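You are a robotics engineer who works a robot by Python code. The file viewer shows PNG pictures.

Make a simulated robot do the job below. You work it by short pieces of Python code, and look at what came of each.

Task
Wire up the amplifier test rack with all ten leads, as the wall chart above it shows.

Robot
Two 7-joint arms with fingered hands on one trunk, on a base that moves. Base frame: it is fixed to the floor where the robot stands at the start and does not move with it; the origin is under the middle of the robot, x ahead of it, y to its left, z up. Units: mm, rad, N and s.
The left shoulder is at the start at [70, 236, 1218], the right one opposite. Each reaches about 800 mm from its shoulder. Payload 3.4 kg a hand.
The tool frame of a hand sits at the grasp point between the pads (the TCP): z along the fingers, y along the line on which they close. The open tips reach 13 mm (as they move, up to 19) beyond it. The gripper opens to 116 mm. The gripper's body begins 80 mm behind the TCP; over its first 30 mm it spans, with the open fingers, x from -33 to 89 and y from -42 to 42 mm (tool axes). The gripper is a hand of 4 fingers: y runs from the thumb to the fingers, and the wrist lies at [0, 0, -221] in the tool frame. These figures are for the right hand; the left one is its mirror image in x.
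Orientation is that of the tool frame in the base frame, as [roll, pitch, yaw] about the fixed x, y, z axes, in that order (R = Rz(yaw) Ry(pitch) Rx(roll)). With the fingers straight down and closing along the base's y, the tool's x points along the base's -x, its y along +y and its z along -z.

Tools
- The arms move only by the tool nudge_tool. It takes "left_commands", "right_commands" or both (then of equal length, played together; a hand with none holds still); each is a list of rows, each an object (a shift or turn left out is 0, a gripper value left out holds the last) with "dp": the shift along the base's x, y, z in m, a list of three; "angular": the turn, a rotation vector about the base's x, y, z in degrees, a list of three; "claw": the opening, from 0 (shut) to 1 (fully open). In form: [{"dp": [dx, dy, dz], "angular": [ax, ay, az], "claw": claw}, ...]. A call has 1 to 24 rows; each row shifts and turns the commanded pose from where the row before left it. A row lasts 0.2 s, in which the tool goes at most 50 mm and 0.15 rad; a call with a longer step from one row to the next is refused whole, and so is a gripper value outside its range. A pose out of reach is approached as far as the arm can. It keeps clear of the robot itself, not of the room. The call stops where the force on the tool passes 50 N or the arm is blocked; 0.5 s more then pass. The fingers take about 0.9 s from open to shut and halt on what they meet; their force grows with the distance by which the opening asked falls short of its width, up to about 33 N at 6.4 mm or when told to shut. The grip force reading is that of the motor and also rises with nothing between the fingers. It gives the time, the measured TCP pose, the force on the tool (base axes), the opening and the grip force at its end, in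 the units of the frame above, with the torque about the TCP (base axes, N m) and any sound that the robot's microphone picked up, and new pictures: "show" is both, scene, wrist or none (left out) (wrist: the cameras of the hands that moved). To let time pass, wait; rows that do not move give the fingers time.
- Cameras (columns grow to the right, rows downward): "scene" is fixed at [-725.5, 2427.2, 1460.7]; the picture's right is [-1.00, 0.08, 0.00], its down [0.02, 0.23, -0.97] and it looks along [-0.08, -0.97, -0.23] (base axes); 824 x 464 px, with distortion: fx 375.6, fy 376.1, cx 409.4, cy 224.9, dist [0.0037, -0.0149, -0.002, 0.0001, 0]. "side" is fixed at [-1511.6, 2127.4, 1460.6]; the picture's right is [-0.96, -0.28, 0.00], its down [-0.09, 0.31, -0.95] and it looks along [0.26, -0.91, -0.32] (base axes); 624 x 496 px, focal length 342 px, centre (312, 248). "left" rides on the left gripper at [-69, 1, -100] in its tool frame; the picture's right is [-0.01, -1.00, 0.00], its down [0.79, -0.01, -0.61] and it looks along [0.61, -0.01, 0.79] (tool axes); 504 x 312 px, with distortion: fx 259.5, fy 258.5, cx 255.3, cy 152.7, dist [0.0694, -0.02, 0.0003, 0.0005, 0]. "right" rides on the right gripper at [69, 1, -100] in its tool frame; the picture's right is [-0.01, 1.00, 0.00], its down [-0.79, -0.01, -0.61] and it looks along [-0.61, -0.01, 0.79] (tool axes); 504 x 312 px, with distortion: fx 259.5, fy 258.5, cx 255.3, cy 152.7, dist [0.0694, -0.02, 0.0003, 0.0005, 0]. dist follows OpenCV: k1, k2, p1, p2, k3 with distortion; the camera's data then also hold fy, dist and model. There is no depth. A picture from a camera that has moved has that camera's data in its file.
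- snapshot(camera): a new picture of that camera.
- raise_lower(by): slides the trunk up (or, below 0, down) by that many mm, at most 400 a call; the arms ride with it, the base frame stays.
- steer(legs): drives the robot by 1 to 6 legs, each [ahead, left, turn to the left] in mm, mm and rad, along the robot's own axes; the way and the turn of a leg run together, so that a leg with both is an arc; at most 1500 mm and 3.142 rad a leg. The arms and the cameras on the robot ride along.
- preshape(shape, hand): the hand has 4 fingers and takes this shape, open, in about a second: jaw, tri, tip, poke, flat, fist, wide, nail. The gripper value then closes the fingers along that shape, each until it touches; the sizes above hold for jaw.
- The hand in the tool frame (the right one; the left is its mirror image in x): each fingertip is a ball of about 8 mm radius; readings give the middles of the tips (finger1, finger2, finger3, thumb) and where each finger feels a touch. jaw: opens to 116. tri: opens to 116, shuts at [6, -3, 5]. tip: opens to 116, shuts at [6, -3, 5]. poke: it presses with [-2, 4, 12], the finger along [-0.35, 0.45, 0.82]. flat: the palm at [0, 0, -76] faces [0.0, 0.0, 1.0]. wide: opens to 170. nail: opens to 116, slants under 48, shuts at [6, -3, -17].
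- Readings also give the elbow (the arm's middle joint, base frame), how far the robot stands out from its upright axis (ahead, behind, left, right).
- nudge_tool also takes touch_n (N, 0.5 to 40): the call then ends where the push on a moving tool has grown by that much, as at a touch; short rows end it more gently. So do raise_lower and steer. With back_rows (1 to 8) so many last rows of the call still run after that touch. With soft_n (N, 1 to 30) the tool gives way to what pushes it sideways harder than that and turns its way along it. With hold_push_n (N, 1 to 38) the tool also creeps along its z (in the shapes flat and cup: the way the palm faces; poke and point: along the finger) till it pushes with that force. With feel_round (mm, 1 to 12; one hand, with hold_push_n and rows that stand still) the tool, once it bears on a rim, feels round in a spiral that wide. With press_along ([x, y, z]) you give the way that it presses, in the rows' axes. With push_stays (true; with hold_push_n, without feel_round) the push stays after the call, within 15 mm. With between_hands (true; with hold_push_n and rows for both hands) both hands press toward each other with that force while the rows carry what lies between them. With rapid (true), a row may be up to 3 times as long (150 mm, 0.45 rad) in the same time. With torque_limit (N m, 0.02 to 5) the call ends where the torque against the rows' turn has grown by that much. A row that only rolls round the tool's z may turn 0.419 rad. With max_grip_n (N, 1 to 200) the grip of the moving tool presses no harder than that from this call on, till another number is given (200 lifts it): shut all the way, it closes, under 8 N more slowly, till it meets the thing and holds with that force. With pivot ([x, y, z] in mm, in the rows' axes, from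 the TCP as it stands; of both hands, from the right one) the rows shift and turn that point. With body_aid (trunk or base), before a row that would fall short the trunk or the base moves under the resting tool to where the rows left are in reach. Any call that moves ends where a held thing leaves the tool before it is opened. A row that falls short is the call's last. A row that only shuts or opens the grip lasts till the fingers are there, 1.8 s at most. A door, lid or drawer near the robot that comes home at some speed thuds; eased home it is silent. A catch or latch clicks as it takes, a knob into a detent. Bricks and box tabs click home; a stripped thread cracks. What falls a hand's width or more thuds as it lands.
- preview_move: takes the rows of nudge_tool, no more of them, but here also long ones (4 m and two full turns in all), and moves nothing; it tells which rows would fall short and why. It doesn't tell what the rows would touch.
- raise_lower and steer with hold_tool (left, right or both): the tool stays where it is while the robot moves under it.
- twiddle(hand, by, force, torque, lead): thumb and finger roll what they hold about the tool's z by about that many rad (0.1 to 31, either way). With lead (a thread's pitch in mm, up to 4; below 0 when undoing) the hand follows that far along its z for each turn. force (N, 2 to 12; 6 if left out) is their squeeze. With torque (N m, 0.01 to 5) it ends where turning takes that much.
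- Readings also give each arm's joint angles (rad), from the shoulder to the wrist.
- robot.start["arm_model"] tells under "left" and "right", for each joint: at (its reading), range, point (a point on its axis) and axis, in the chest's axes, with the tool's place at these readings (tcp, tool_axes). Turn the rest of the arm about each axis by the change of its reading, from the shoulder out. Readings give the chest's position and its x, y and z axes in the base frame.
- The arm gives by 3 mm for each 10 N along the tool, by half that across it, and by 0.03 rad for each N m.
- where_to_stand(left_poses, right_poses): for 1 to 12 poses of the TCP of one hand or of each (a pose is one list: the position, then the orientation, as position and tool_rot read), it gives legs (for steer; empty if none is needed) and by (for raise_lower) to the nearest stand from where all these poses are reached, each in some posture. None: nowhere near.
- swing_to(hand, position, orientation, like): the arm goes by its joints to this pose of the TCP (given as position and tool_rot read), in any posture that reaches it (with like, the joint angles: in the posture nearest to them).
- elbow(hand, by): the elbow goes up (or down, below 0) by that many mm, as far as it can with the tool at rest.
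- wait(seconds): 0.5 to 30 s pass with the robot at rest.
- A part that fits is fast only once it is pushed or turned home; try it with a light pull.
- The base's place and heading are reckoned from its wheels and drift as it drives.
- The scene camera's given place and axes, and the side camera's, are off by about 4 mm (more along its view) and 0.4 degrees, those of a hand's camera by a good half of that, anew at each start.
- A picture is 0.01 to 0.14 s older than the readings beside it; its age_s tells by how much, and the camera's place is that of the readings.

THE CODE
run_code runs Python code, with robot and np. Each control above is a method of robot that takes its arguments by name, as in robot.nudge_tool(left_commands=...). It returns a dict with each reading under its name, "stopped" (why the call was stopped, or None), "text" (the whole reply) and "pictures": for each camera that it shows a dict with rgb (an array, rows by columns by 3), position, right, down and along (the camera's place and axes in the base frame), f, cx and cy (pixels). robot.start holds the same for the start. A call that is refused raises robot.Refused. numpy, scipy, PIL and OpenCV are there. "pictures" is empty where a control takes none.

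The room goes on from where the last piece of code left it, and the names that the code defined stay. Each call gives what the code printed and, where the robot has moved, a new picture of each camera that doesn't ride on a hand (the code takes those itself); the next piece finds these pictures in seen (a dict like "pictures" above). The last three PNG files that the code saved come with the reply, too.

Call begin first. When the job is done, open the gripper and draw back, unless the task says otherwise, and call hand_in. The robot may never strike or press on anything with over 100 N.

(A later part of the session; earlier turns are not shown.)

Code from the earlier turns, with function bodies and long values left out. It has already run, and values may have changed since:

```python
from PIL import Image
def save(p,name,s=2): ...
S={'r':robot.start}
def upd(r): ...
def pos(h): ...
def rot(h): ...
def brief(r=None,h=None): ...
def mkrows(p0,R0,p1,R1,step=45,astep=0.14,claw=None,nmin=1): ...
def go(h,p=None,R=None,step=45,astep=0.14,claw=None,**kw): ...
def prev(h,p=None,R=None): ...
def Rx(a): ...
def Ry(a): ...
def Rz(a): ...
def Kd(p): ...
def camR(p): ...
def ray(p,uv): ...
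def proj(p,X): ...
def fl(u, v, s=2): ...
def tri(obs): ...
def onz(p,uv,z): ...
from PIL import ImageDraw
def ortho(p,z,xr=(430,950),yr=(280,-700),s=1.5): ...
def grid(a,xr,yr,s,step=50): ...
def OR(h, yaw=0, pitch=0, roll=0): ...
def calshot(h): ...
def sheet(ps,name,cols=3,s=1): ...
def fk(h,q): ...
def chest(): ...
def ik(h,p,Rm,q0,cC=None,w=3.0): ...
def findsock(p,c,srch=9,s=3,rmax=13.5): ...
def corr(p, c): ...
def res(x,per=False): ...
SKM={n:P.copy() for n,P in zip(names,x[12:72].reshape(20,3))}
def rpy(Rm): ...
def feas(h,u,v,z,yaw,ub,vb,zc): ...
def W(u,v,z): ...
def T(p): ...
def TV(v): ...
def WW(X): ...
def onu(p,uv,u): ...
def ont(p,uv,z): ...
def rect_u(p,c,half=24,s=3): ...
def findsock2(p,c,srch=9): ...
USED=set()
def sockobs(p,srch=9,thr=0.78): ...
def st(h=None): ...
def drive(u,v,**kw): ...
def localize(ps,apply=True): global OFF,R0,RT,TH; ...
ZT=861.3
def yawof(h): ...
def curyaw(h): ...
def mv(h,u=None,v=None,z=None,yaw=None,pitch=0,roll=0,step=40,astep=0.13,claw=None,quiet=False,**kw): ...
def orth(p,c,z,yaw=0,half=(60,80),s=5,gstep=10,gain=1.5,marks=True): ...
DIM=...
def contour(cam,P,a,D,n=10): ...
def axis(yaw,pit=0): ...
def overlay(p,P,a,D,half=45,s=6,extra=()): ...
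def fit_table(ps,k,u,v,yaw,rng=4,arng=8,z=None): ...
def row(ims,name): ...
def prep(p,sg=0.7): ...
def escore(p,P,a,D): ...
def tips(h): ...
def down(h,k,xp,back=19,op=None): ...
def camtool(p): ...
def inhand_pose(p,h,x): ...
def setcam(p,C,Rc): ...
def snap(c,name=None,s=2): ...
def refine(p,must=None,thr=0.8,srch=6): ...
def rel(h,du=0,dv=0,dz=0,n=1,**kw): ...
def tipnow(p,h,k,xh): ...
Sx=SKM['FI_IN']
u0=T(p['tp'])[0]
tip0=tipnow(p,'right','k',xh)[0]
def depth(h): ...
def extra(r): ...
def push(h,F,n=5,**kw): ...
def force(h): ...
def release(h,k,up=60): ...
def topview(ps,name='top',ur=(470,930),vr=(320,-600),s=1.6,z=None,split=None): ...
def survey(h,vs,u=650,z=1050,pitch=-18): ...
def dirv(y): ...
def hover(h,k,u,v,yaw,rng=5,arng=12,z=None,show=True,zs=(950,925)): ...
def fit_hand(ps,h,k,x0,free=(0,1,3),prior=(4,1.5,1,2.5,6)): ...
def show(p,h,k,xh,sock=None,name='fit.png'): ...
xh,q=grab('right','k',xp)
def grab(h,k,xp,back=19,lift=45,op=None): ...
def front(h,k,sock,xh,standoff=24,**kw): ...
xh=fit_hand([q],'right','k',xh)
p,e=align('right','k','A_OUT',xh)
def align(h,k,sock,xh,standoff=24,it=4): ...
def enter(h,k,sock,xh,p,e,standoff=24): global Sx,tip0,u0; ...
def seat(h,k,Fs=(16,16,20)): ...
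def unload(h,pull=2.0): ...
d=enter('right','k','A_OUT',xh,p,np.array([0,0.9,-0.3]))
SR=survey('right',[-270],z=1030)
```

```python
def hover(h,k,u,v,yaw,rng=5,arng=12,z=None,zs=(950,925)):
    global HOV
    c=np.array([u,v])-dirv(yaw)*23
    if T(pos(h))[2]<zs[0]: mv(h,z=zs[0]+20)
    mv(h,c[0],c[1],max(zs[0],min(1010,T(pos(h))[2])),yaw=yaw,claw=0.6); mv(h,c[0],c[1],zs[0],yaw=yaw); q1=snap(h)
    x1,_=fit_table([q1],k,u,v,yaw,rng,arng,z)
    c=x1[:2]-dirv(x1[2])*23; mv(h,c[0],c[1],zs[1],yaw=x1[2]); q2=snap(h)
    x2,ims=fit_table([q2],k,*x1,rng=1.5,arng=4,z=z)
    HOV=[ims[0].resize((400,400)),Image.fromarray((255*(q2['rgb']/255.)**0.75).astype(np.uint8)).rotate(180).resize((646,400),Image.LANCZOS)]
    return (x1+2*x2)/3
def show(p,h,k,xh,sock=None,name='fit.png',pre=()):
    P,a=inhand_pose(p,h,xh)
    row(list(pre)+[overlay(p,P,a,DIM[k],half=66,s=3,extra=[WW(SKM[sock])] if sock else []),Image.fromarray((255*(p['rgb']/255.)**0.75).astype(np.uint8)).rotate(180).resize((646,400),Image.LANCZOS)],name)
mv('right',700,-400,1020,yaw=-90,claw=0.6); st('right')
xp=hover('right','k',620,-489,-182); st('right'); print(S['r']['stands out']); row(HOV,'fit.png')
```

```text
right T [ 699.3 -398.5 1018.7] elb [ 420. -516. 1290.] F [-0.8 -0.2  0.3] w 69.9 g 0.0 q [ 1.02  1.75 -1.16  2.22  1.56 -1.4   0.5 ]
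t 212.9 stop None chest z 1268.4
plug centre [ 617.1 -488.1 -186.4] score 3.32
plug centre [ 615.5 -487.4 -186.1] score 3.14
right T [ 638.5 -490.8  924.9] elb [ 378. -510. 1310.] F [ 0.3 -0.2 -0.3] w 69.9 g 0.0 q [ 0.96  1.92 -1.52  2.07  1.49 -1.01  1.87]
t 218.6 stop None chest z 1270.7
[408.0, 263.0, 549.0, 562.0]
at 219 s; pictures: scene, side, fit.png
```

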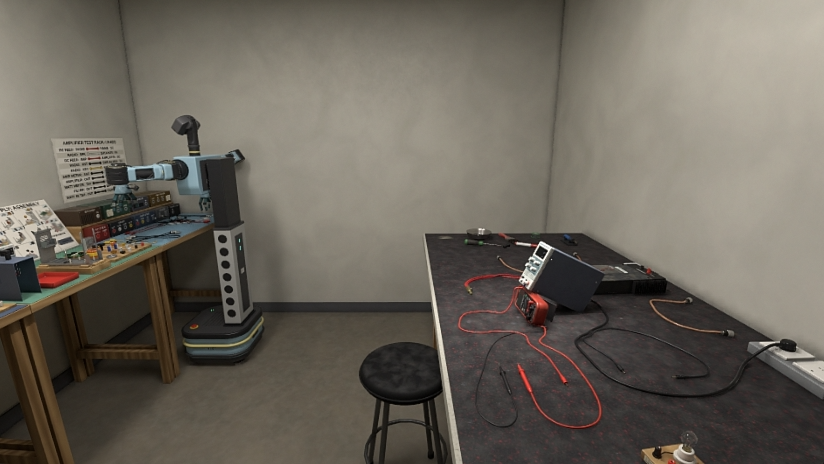

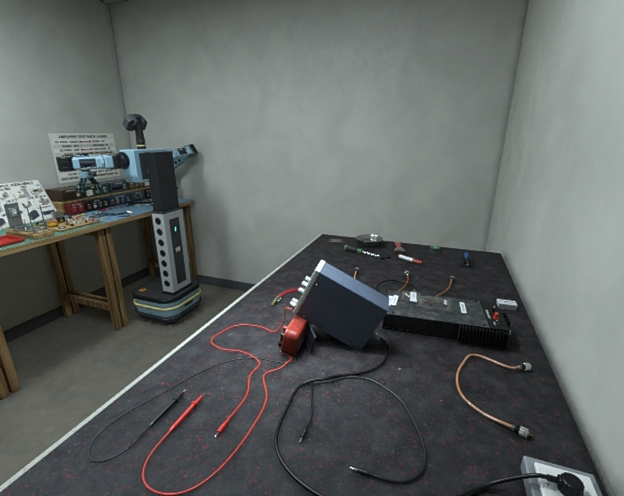

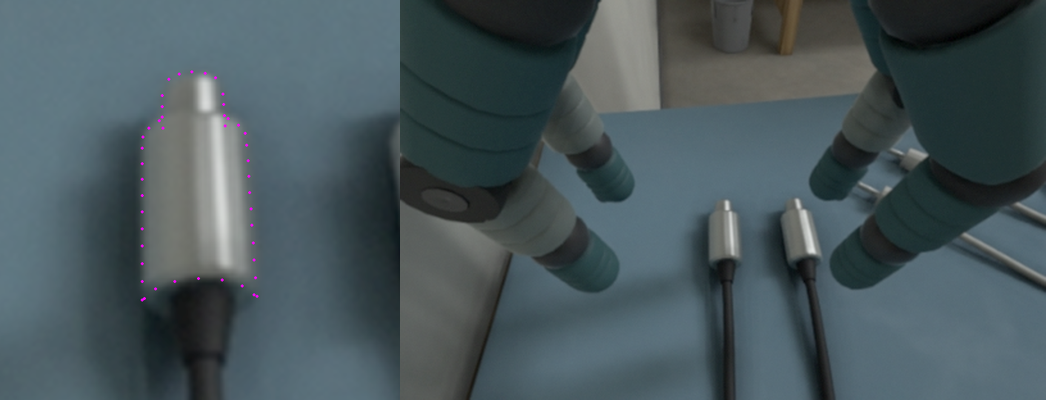

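```python
xh,q=grab('right','k',xp)
mv('right',700,-490,960,yaw=-110,step=25,astep=0.1); st('right')
mv('right',800,-475,935,yaw=0,step=25,astep=0.1); st('right')
front('right','k','D_IN',xh)
p,e=align('right','k','D_IN',xh); show(p,'right','k',xh,'D_IN',pre=[overlay(q,*inhand_pose(q,'right',xh),DIM['k'],half=50,s=4)])
```

```text
down: err [-0.1 -0.5] z 873.8 touch
tips [[18.8, 6.8, 5.9], [-19.0, 11.8, 3.5], [-18.7, -12.3, 4.0], [17.8, -9.1, 5.7]] [('right_touch', [None, [-19.2, 8.2, 3.8], [-19.7, -7.4, 3.9], None])]
in hand [36.1  0.6  4.2  0.1  0. ] score 2.57
right T [ 700.4 -488.8  959.8] elb [ 415. -514. 1293.] F [ 0.1 -0.4  0.1] w 0.8 g 33.1 q [ 0.94  1.77 -1.31  1.94  1.56 -1.2   0.55]
t 230.8 stop None chest z 1270.7
right T [ 799.6 -474.6  934.8] elb [ 504. -505. 1235.] F [ 0.3  0.2 -0.7] w 1.1 g 32.6 q [ 1.01  1.38 -1.28  1.58  1.47 -1.31 -1.37]
t 235.6 stop None chest z 1270.0
align [ 0.8 -1.6 -0.8] axis [ 0.1 -0.2] 1 | align [-0.5  1.4  0.3] axis [ 0.1 -0.2] 1 | align [-0.3  1.   0.2] axis [ 0.1 -0.2] 1 | align [-0.1 -0.4 -0.1] axis [ 0.2 -0.2] 1 |
at 244 s; pictures: scene, side, fit.png
```

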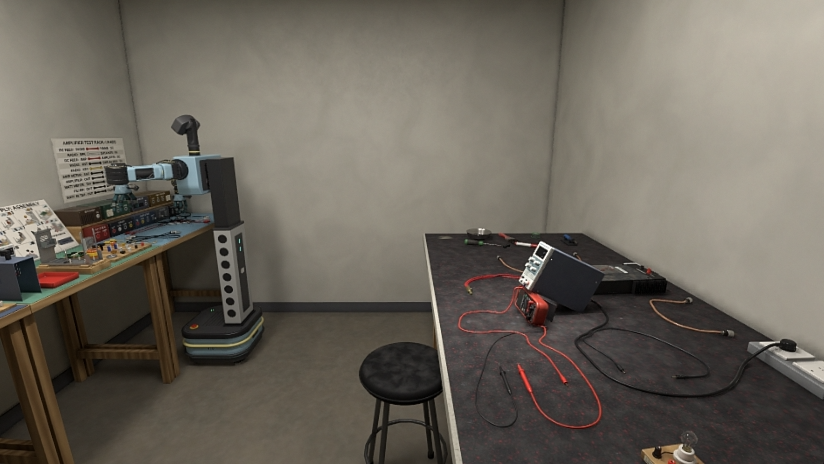

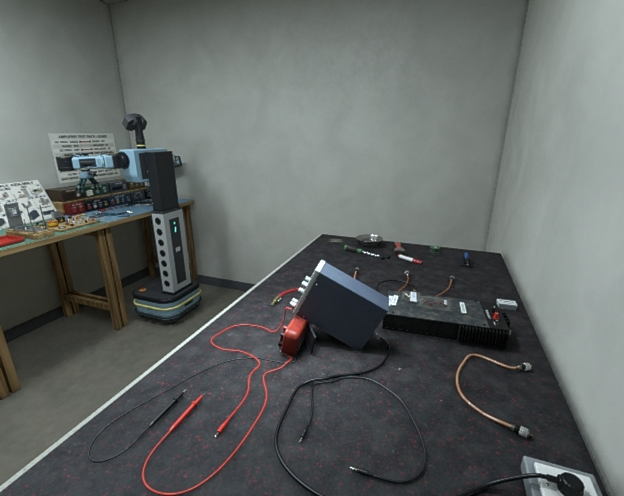

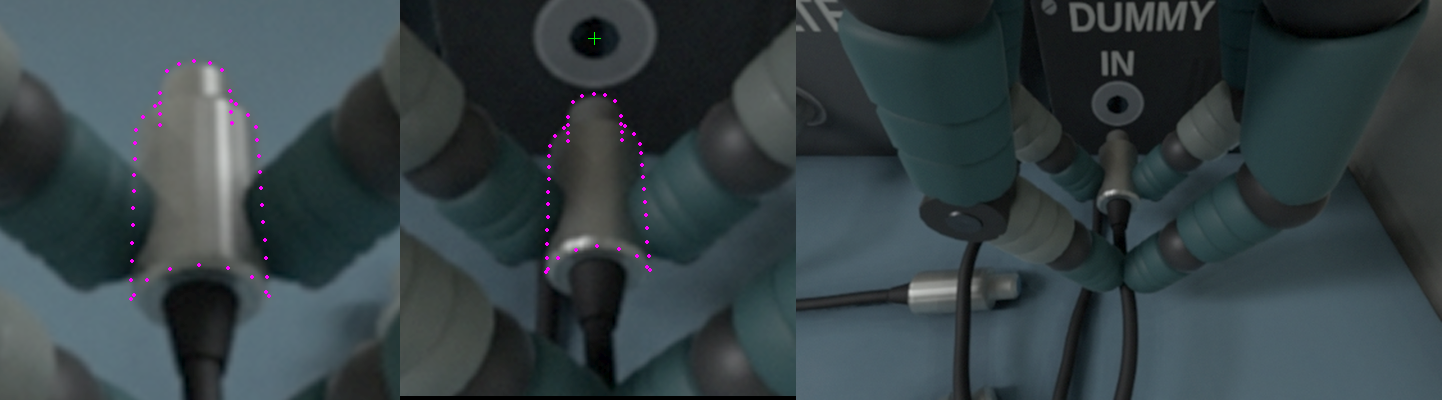

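```python
def finish(h,k,sock,xh,p,e,Fs=(16,16,20),standoff=24):
    d=enter(h,k,sock,xh,p,e,standoff)
    if d<1.8: print('RIM? not pushing'); show(snap(h),h,k,xh,sock); return False
    ok=seat(h,k,Fs)
    if not ok: print('NO SNAP'); show(snap(h),h,k,xh,sock); return False
    held=unload(h)
    if not held: print('PULL TEST FAILED'); show(snap(h),h,k,xh,sock); return False
    release(h,k); USED.add(sock); print(sock,'done'); return True
if finish('right','k','D_IN',xh,p,e):
    mv('right',780,-420,1040)
    SR=survey('right',[-400],z=1030); topview(SR,ur=(550,930),vr=(-180,-600),s=2.2)
```

```text
first touch depth 3.0 True []
push 16 depth 9.8 F [-9.4  0.8  2. ] T [ 865.8 -474.1  903.4] ['heard: snap']
push 14 depth 9.9 F [-14.1   1.5   3.1] T [ 865.9 -474.1  903.6] []
pull [2.5 0.4 2.3] depth 10.1
D_IN done
at 267 s; pictures: scene, side, top.png
```

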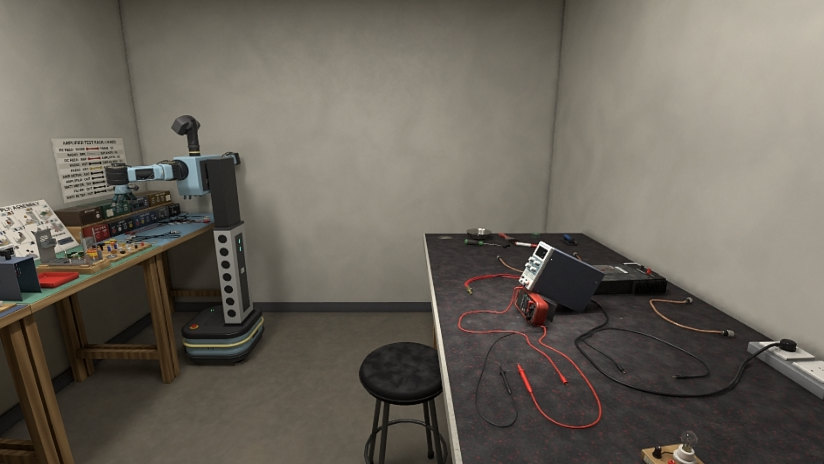

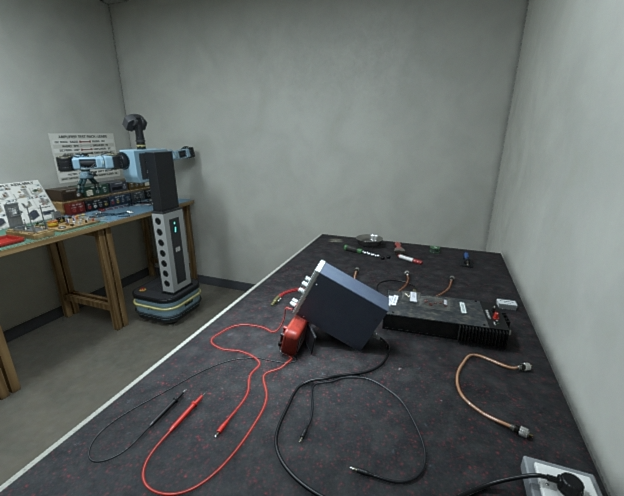

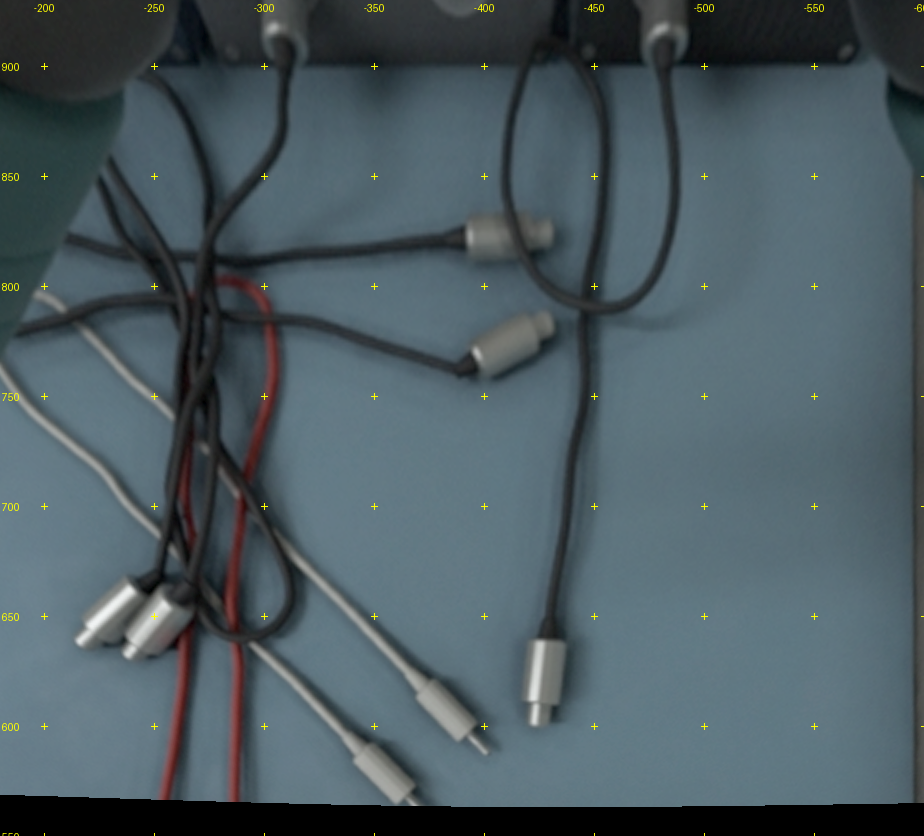

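```python
mv('right',690,-420,1010,yaw=-90,claw=0.6)
xp=hover('right','k',622,-427,-186)
xh,q=grab('right','k',xp)
mv('right',680,-470,1000,yaw=-110,step=25,astep=0.1); st('right')
mv('right',760,-490,1010,yaw=0,step=25,astep=0.1); st('right')
front('right','k','W_OUT',xh,standoff=60); st('right')
show(snap('right'),'right','k',xh,'W_OUT',pre=[HOV[0]])
```

```text
plug centre [ 622.6 -426.9 -187.3] score 3.24
plug centre [ 622.8 -427.3 -186.4] score 3.13
down: err [-0.9  1.9] z 874.5 touch
tips [[19.5, 7.8, 4.7], [-19.2, 12.7, 3.5], [-19.7, -12.3, 4.1], [19.0, -6.9, 4.9]] [('right_touch', [None, [-19.0, 9.2, 3.6], [-19.2, -7.8, 4.5], None])]
in hand [39.9  1.3  4.2  0.2  0. ] score 2.81
right T [ 678.6 -469.8 1001.8] elb [ 387. -511. 1307.] F [-0.1 -0.1 -0.7] w 1.4 g 33.2 q [ 1.03  1.88 -1.29  2.1   1.6  -1.29  0.58]
t 288.4 stop None chest z 1269.9
right T [ 760.1 -489.  1010.3] elb [ 458. -514. 1270.] F [0.2 0.2 0.1] w 1.3 g 32.9 q [ 1.01  1.59 -1.13  1.77  1.56 -1.44 -1.38]
t 292.9 stop None chest z 1269.9
right T [ 852.4 -469.2 1000.7] elb [ 544. -487. 1238.] F [-0.6 -0.6  0.4] w 1.3 g 32.9 q [ 1.21  1.23 -1.25  1.4   1.45 -1.53 -1.41]
t 294.9 stop None chest z 1270.6
at 295 s; pictures: scene, side, fit.png
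```

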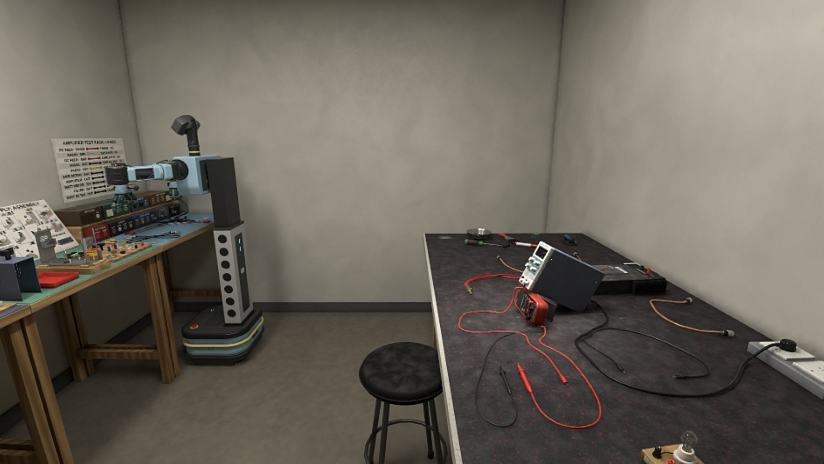

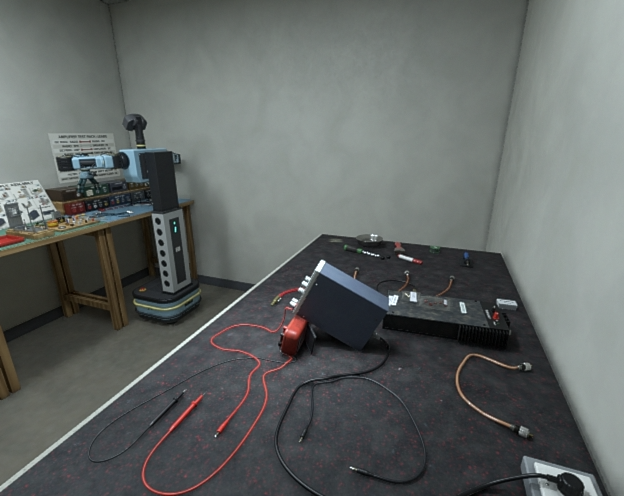

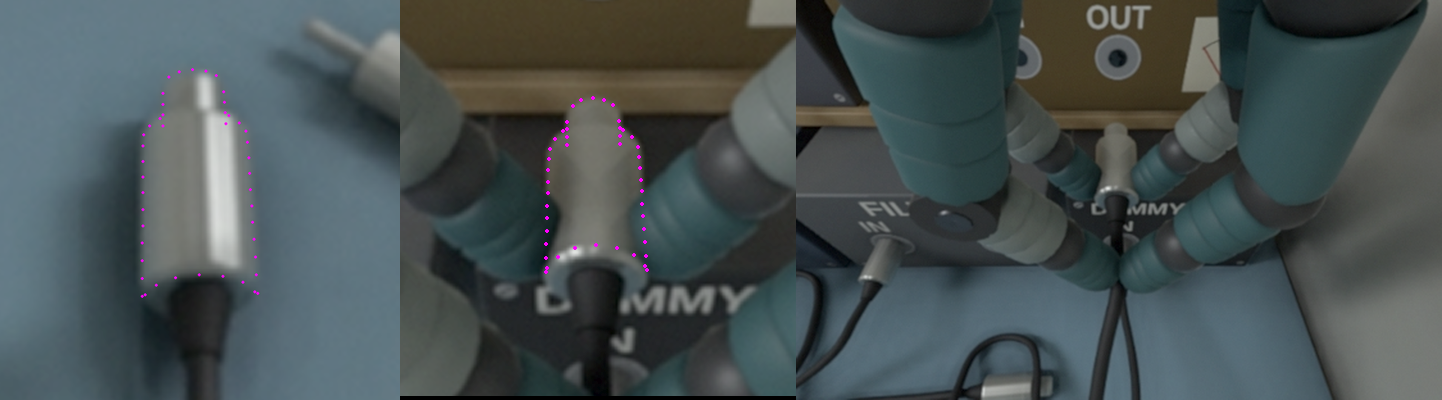

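```python
front('right','k','W_OUT',xh)
p,e=align('right','k','W_OUT',xh)
if finish('right','k','W_OUT',xh,p,e):
    st('right'); mv('right',780,-400,1070)
    SR=survey('right',[-380],z=1040); topview(SR,ur=(550,930),vr=(-180,-600),s=2.2)
```

```text
align [-0.3 -0.1 -1.2] axis [0.2 0.4] 2 | align [ 0.1  0.3 -0.1] axis [0.2 0.4] 2 | 
first touch depth 4.8 True []
push 16 depth 12.4 F [-9.1  0.  -0.4] T [ 923.8 -471.  1000.2] ['heard: snap']
push 14 depth 12.8 F [-11.4  -0.3   0.2] T [ 924.2 -471.1 1000.5] []
pull [ 4.3 -1.9  0.6] depth 11.5
W_OUT done
right T [ 900.6 -471.1 1060.2] elb [ 593. -463. 1247.] F [-0.2 -0.1  0.8] w 27.2 g 0.1 q [ 1.35  1.04 -1.18  1.14  1.38 -1.7  -1.5 ]
t 311.8 stop None chest z 1270.1
at 318 s; pictures: scene, side, top.png
```

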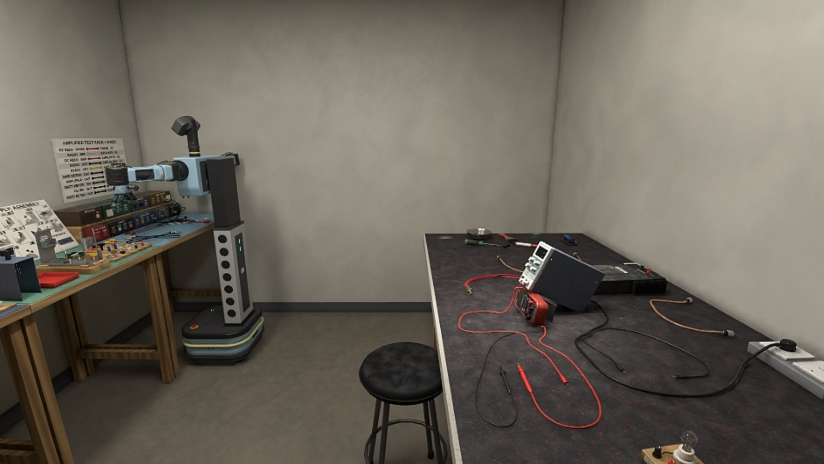

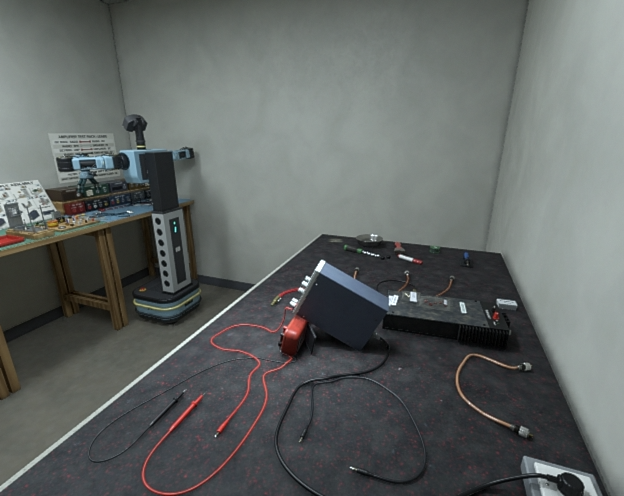

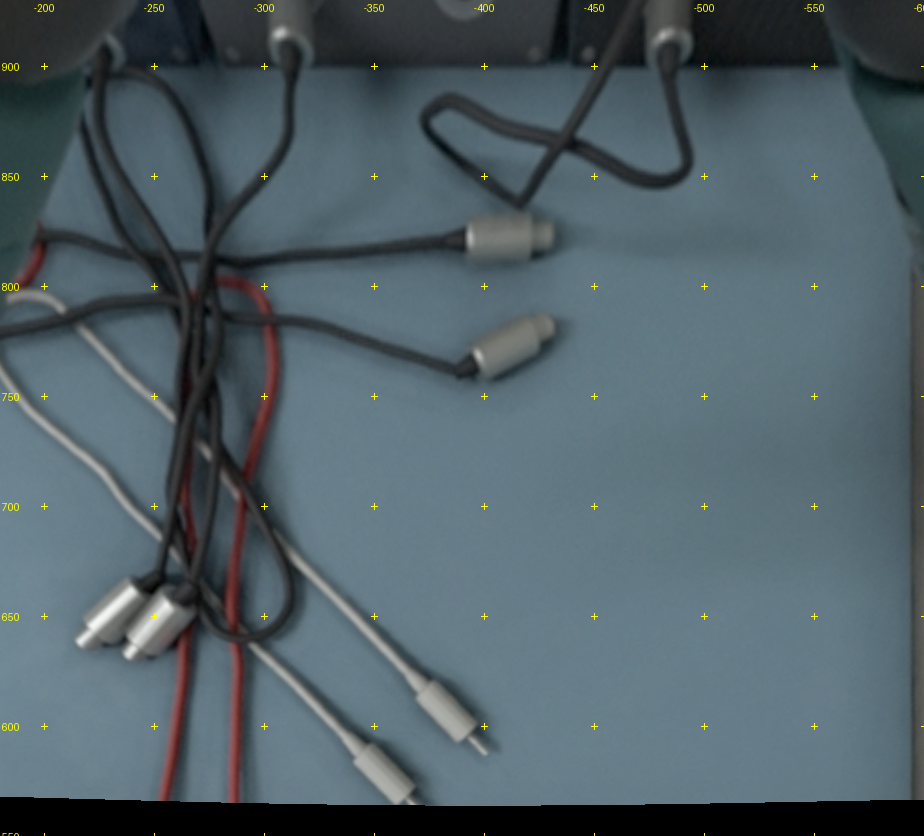

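```python
mv('right',760,-390,970,yaw=0,pitch=15); pa=snap('right')
mv('right',760,-380,990,yaw=-50,pitch=10); pb=snap('right')
def sheet(ps,name,cols=2,s=1.5,g=0.75):
    rows=(len(ps)+cols-1)//cols; w,hh=int(504*s),int(312*s)
    Wd=Image.new('RGB',(w*min(cols,len(ps)),hh*rows))
    for i,p in enumerate(ps): Wd.paste(Image.fromarray((255*(p['rgb']/255.)**g).astype(np.uint8)).rotate(180).resize((w,hh),Image.LANCZOS),(w*(i%cols),hh*(i//cols)))
    Wd.save(name)
sheet([pa,pb],'a.png')
```

```text
at 321 s; pictures: scene, side, a.png
```

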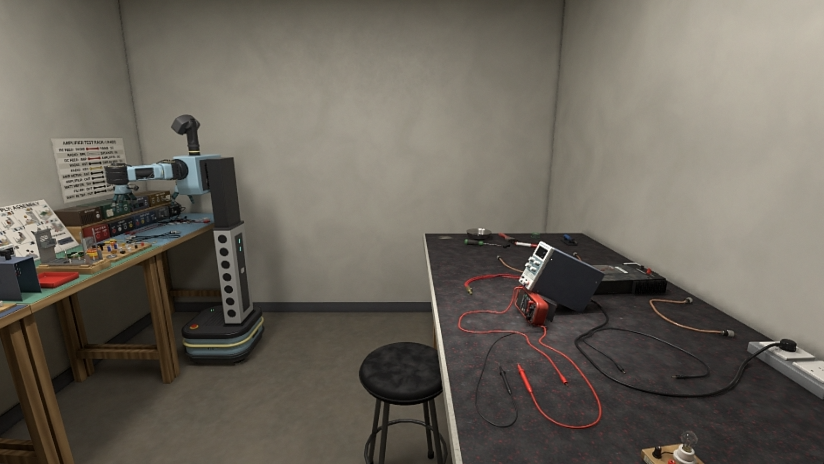

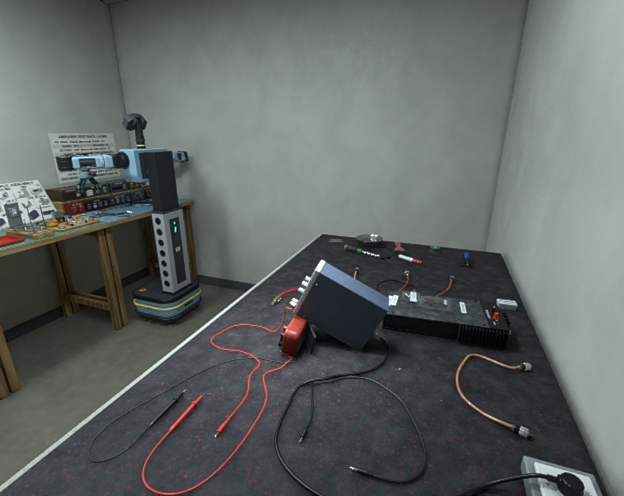

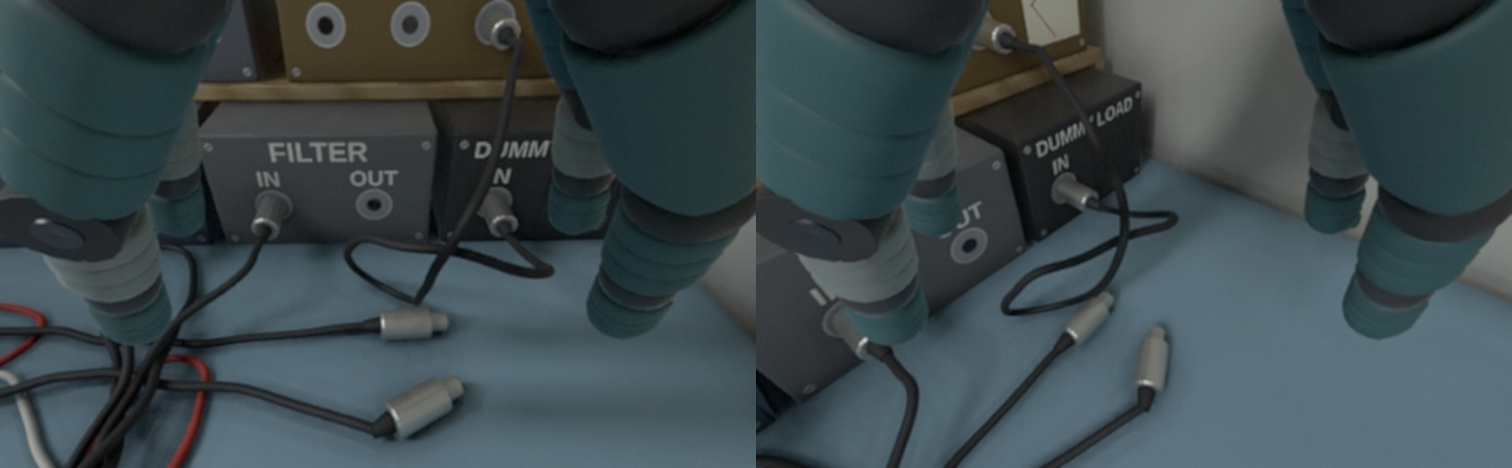

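```python
mv('right',790,-370,990,yaw=-90,claw=0.35)
def hover(h,k,u,v,yaw,rng=5,arng=12,z=None,zs=(950,925),claw=0.45):
    global HOV
    c=np.array([u,v])-dirv(yaw)*23
    if T(pos(h))[2]<zs[0]: mv(h,z=zs[0]+20)
    mv(h,c[0],c[1],max(zs[0],min(1010,T(pos(h))[2])),yaw=yaw,claw=claw); mv(h,c[0],c[1],zs[0],yaw=yaw); q1=snap(h)
    x1,_=fit_table([q1],k,u,v,yaw,rng,arng,z)
    c=x1[:2]-dirv(x1[2])*23; mv(h,c[0],c[1],zs[1],yaw=x1[2]); q2=snap(h)
    x2,ims=fit_table([q2],k,*x1,rng=1.5,arng=4,z=z)
    HOV=[ims[0].resize((400,400)),Image.fromarray((255*(q2['rgb']/255.)**0.75).astype(np.uint8)).rotate(180).resize((646,400),Image.LANCZOS),q2]
    return (x1+2*x2)/3
def planview(k,xp,back=19,op=None,q=None):
    q=q or HOV[2]; D=DIM[k]; op=op or 2*D['R']+9
    im=orth(q,xp[:2],ZT+4,xp[2],half=(62,50),s=3.2,gain=1.3); d=ImageDraw.Draw(im)
    for a in (D['L']/2-back,D['L']/2-back-38):
        for b in (op/2+8,-op/2-8):
            X=(50-b)*3.2;Y=(62-a)*3.2; d.ellipse([X-25,Y-25,X+25,Y+25],outline=(255,0,255))
    return im
xp=hover('right','k',822,-407,-89,claw=0.3); row(HOV[:2]+[planview('k',xp)],'fit.png')
```

```text
plug centre [ 819.9 -408.4  -88.1] score 2.13
plug centre [ 819.4 -407.7  -87.7] score 1.77
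at 325 s; pictures: scene, side, fit.png
```

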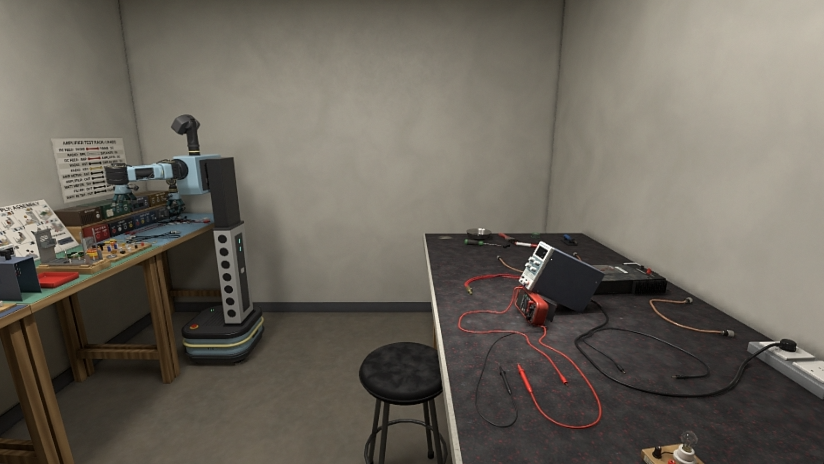

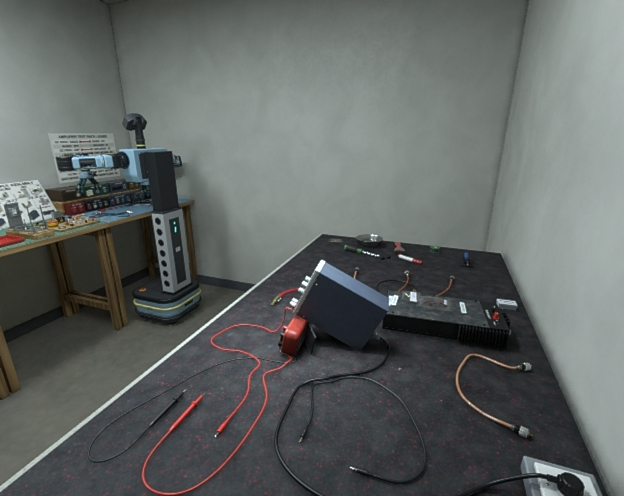

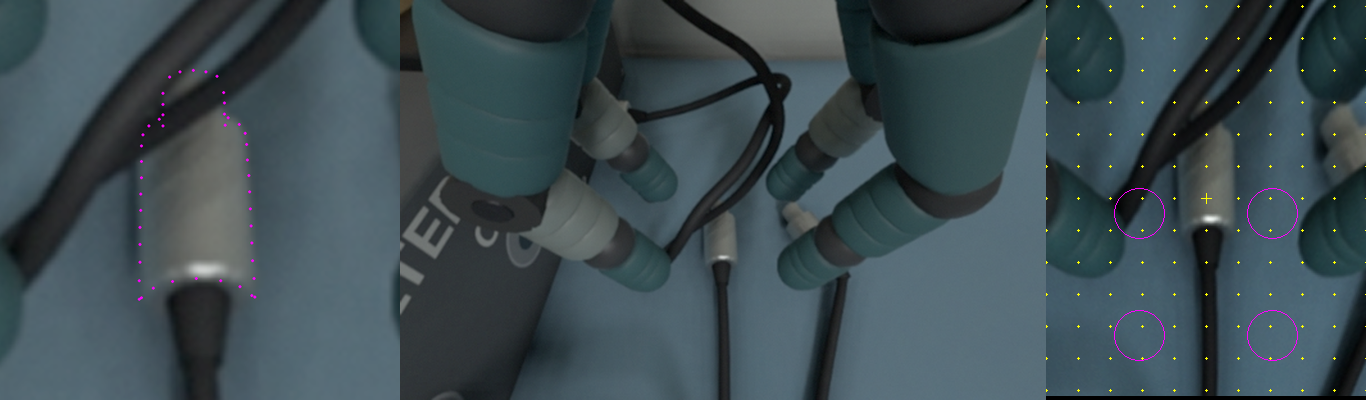

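```python
def down(h,k,xp,back=19,op=None,slide=0):
    D=DIM[k]; d=dirv(xp[2]); c=np.array(xp[:2])+d*(D['L']/2-back-19); c0=c-d*slide
    op=op or 2*D['R']+9
    mv(h,c0[0],c0[1],max(905,T(pos(h))[2]),yaw=xp[2],claw=op/116)
    upd(robot.nudge_tool(**{h+'_commands':[{'claw':op/116}]}))
    e1=c0-T(snap(h)['tp'])[:2]
    r=mv(h,c0[0],c0[1],884,yaw=xp[2],step=10,touch_n=6)
    if r['stopped']: return r
    if slide:
        rel(h,dz=877-T(pos(h))[2],n=3,touch_n=3); rel(h,*(d*slide),0,n=4,touch_n=5)
    e=c-T(snap(h)['tp'])[:2]
    if np.linalg.norm(e)>1.5: rel(h,*(e*0.7),0)
    r=upd(robot.nudge_tool(**{h+'_commands':[{'dp':[0,0,-0.002]}]*8},touch_n=2.5))
    print('down: err',np.round(c-T(pos(h))[:2],1),'z',round(T(pos(h))[2],1),'touch' if r['stopped'] else 'NO TOUCH')
    return r
down('right','k',xp,slide=18); p=snap('right'); sheet([p],'a.png')
```

```text
down: err [ 1.7 -0.7] z 877.5 touch
at 332 s; pictures: scene, side, a.png
```

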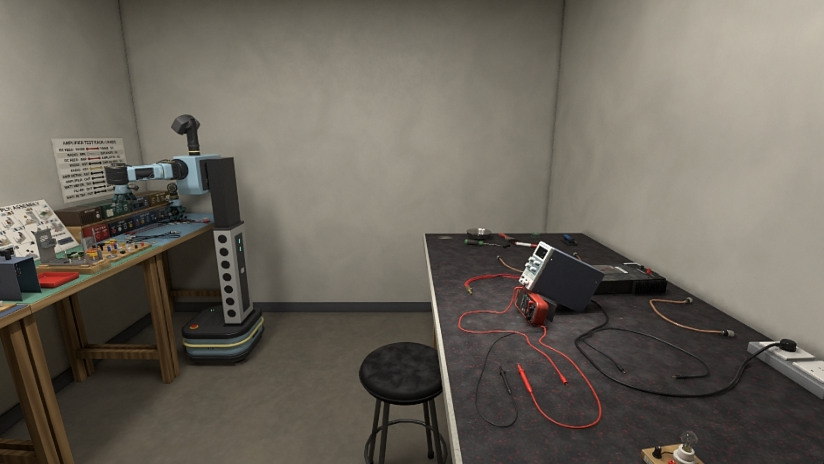

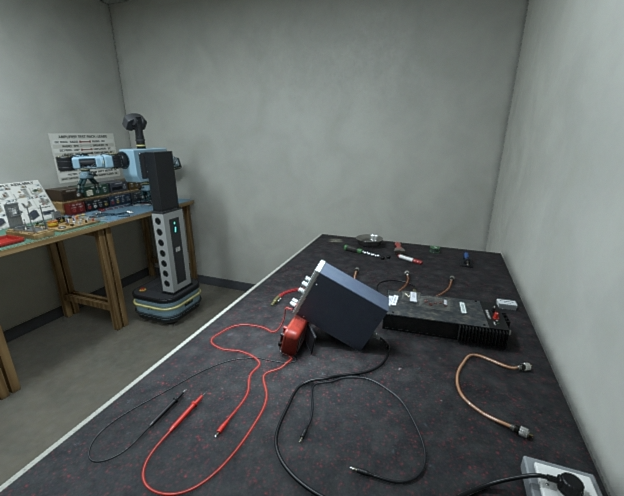

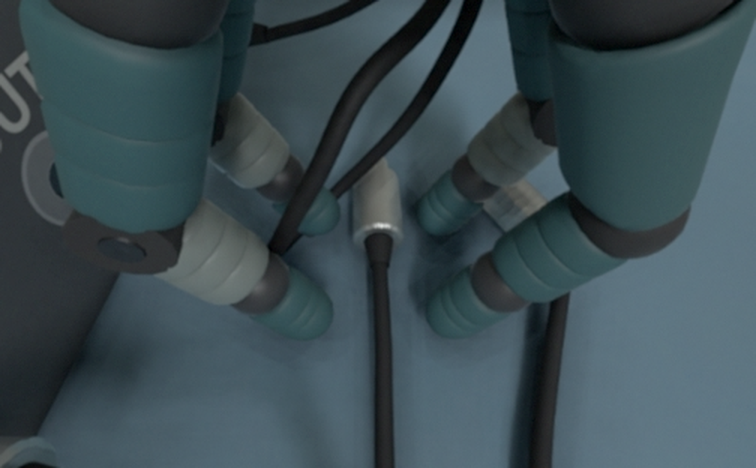

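```python
rel('right',dz=1)
upd(robot.nudge_tool(right_commands=[{'claw':18/116}]+[{'dp':[0,0,0]}]*2))
r=upd(robot.nudge_tool(right_commands=[{'dp':[0,0,-0.0015]}]*6,touch_n=2.5)); st('right')
upd(robot.nudge_tool(right_commands=[{'claw':0}]+[{'dp':[0,0,0]}]*3)); tips('right'); pa=snap('right')
rel('right',dz=4); r=rel('right',du=-30,dv=25,n=6,touch_n=4); st('right'); tips('right'); pb=snap('right')
sheet([pa,pb],'a.png')
```

```text
right T [ 817.8 -384.1  875.7] elb [ 545. -481. 1195.] F [-1.6 -0.6  2. ] w 17.1 g 0.1 q [ 0.9   1.16 -1.26  1.6   1.3  -1.27  0.41]
t 335.6 stop stopped in row 4 (right hand): the force on the tool changed by as much as was asked; the commanded pose now lies on the row's line, as far along as the tool got chest z 1272.1
tips [[18.8, 5.2, 4.7], [-19.4, 12.4, 3.9], [-19.1, -11.6, 3.9], [17.7, -3.9, 3.9]] [('right_touch', [None, [-18.1, 7.7, 5.0], [-19.4, -7.7, 5.8], None])]
right T [ 800.6 -368.1  884.6] elb [ 534. -487. 1200.] F [-2.9  1.   8.9] w 0.3 g 9.3 q [ 0.88  1.2  -1.26  1.71  1.28 -1.28  0.48]
t 340.2 stop stopped in row 5 (right hand): the force on the tool changed by as much as was asked; the commanded pose now lies on the row's line, as far along as the tool got chest z 1272.2
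tips [[18.7, 5.8, 5.7], [-18.6, 3.7, 1.2], [-18.2, -4.4, 1.8], [17.7, -3.9, 3.9]] []
at 340 s; pictures: scene, side, a.png
```

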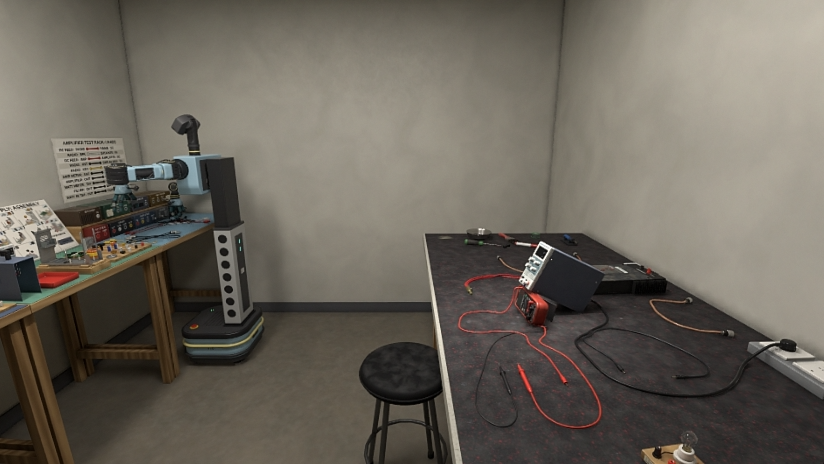

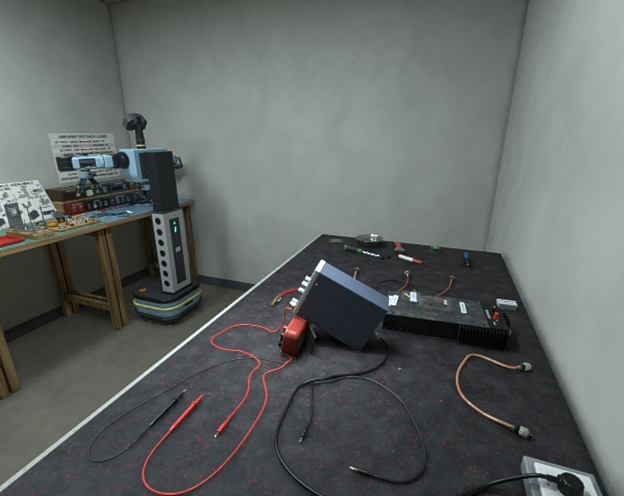

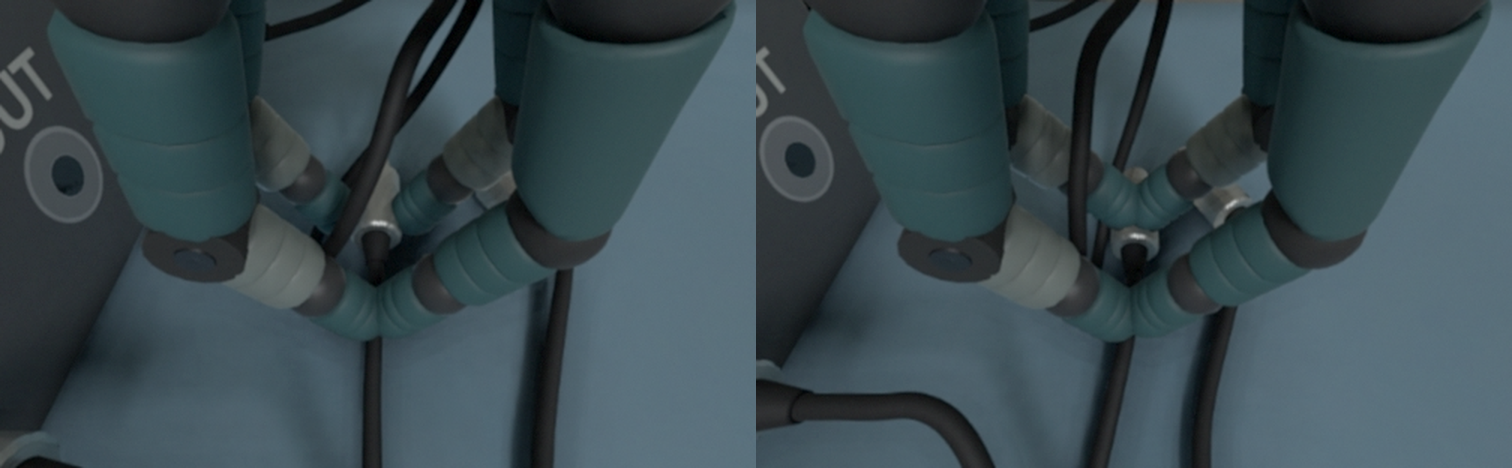

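```python
rel('right',dz=6,n=2)
upd(robot.nudge_tool(right_commands=[{'claw':40/116}]+[{'dp':[0,0,0]}]*2)); pa=snap('right')
r=rel('right',du=8,dv=-5,dz=40,n=8,touch_n=3); st('right'); pb=snap('right')
sheet([pa,pb],'a.png')
```

```text
right T [ 808.8 -375.7  925.2] elb [ 531. -491. 1213.] F [-0.1  0.5  0. ] w 40.3 g 0.0 q [ 0.94  1.23 -1.2   1.74  1.33 -1.37  0.46]
t 344.6 stop None chest z 1273.5
at 345 s; pictures: scene, side, a.png
```

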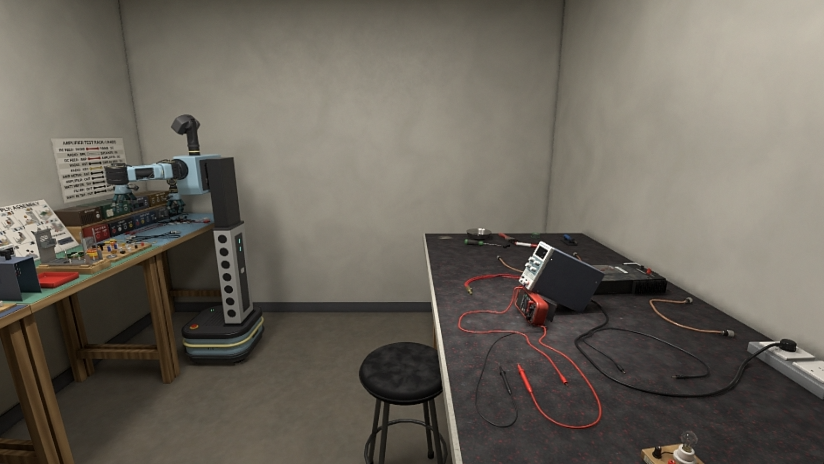

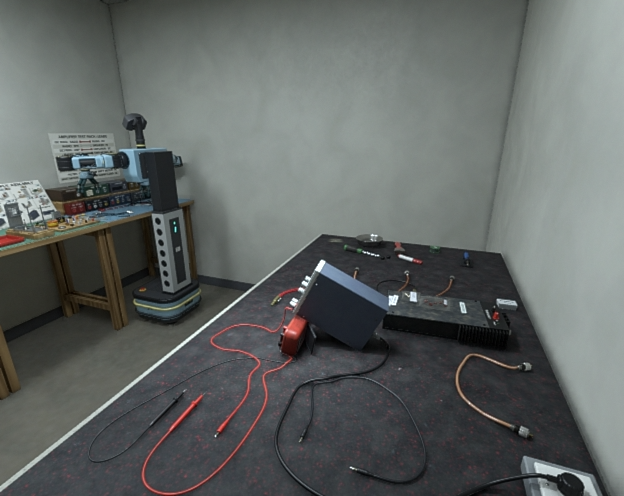

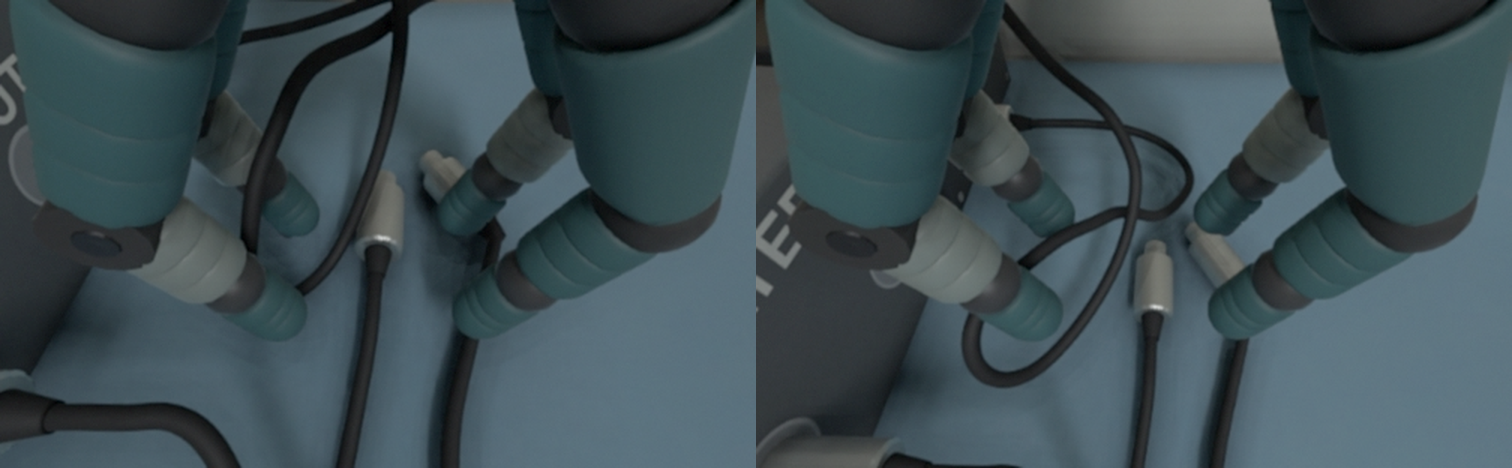

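```python
mv('right',790,-385,975,yaw=-90,claw=0.7); q=snap('right')
mv('right',770,-385,1000,yaw=-20,claw=0.7); q2=snap('right')
row([orth(q,(800,-400),ZT+6,0,half=(75,75),s=4,gain=1.3),orth(q2,(800,-400),ZT+6,0,half=(75,75),s=4,gain=1.3)],'a.png')
```

```text
at 348 s; pictures: scene, side, a.png
```

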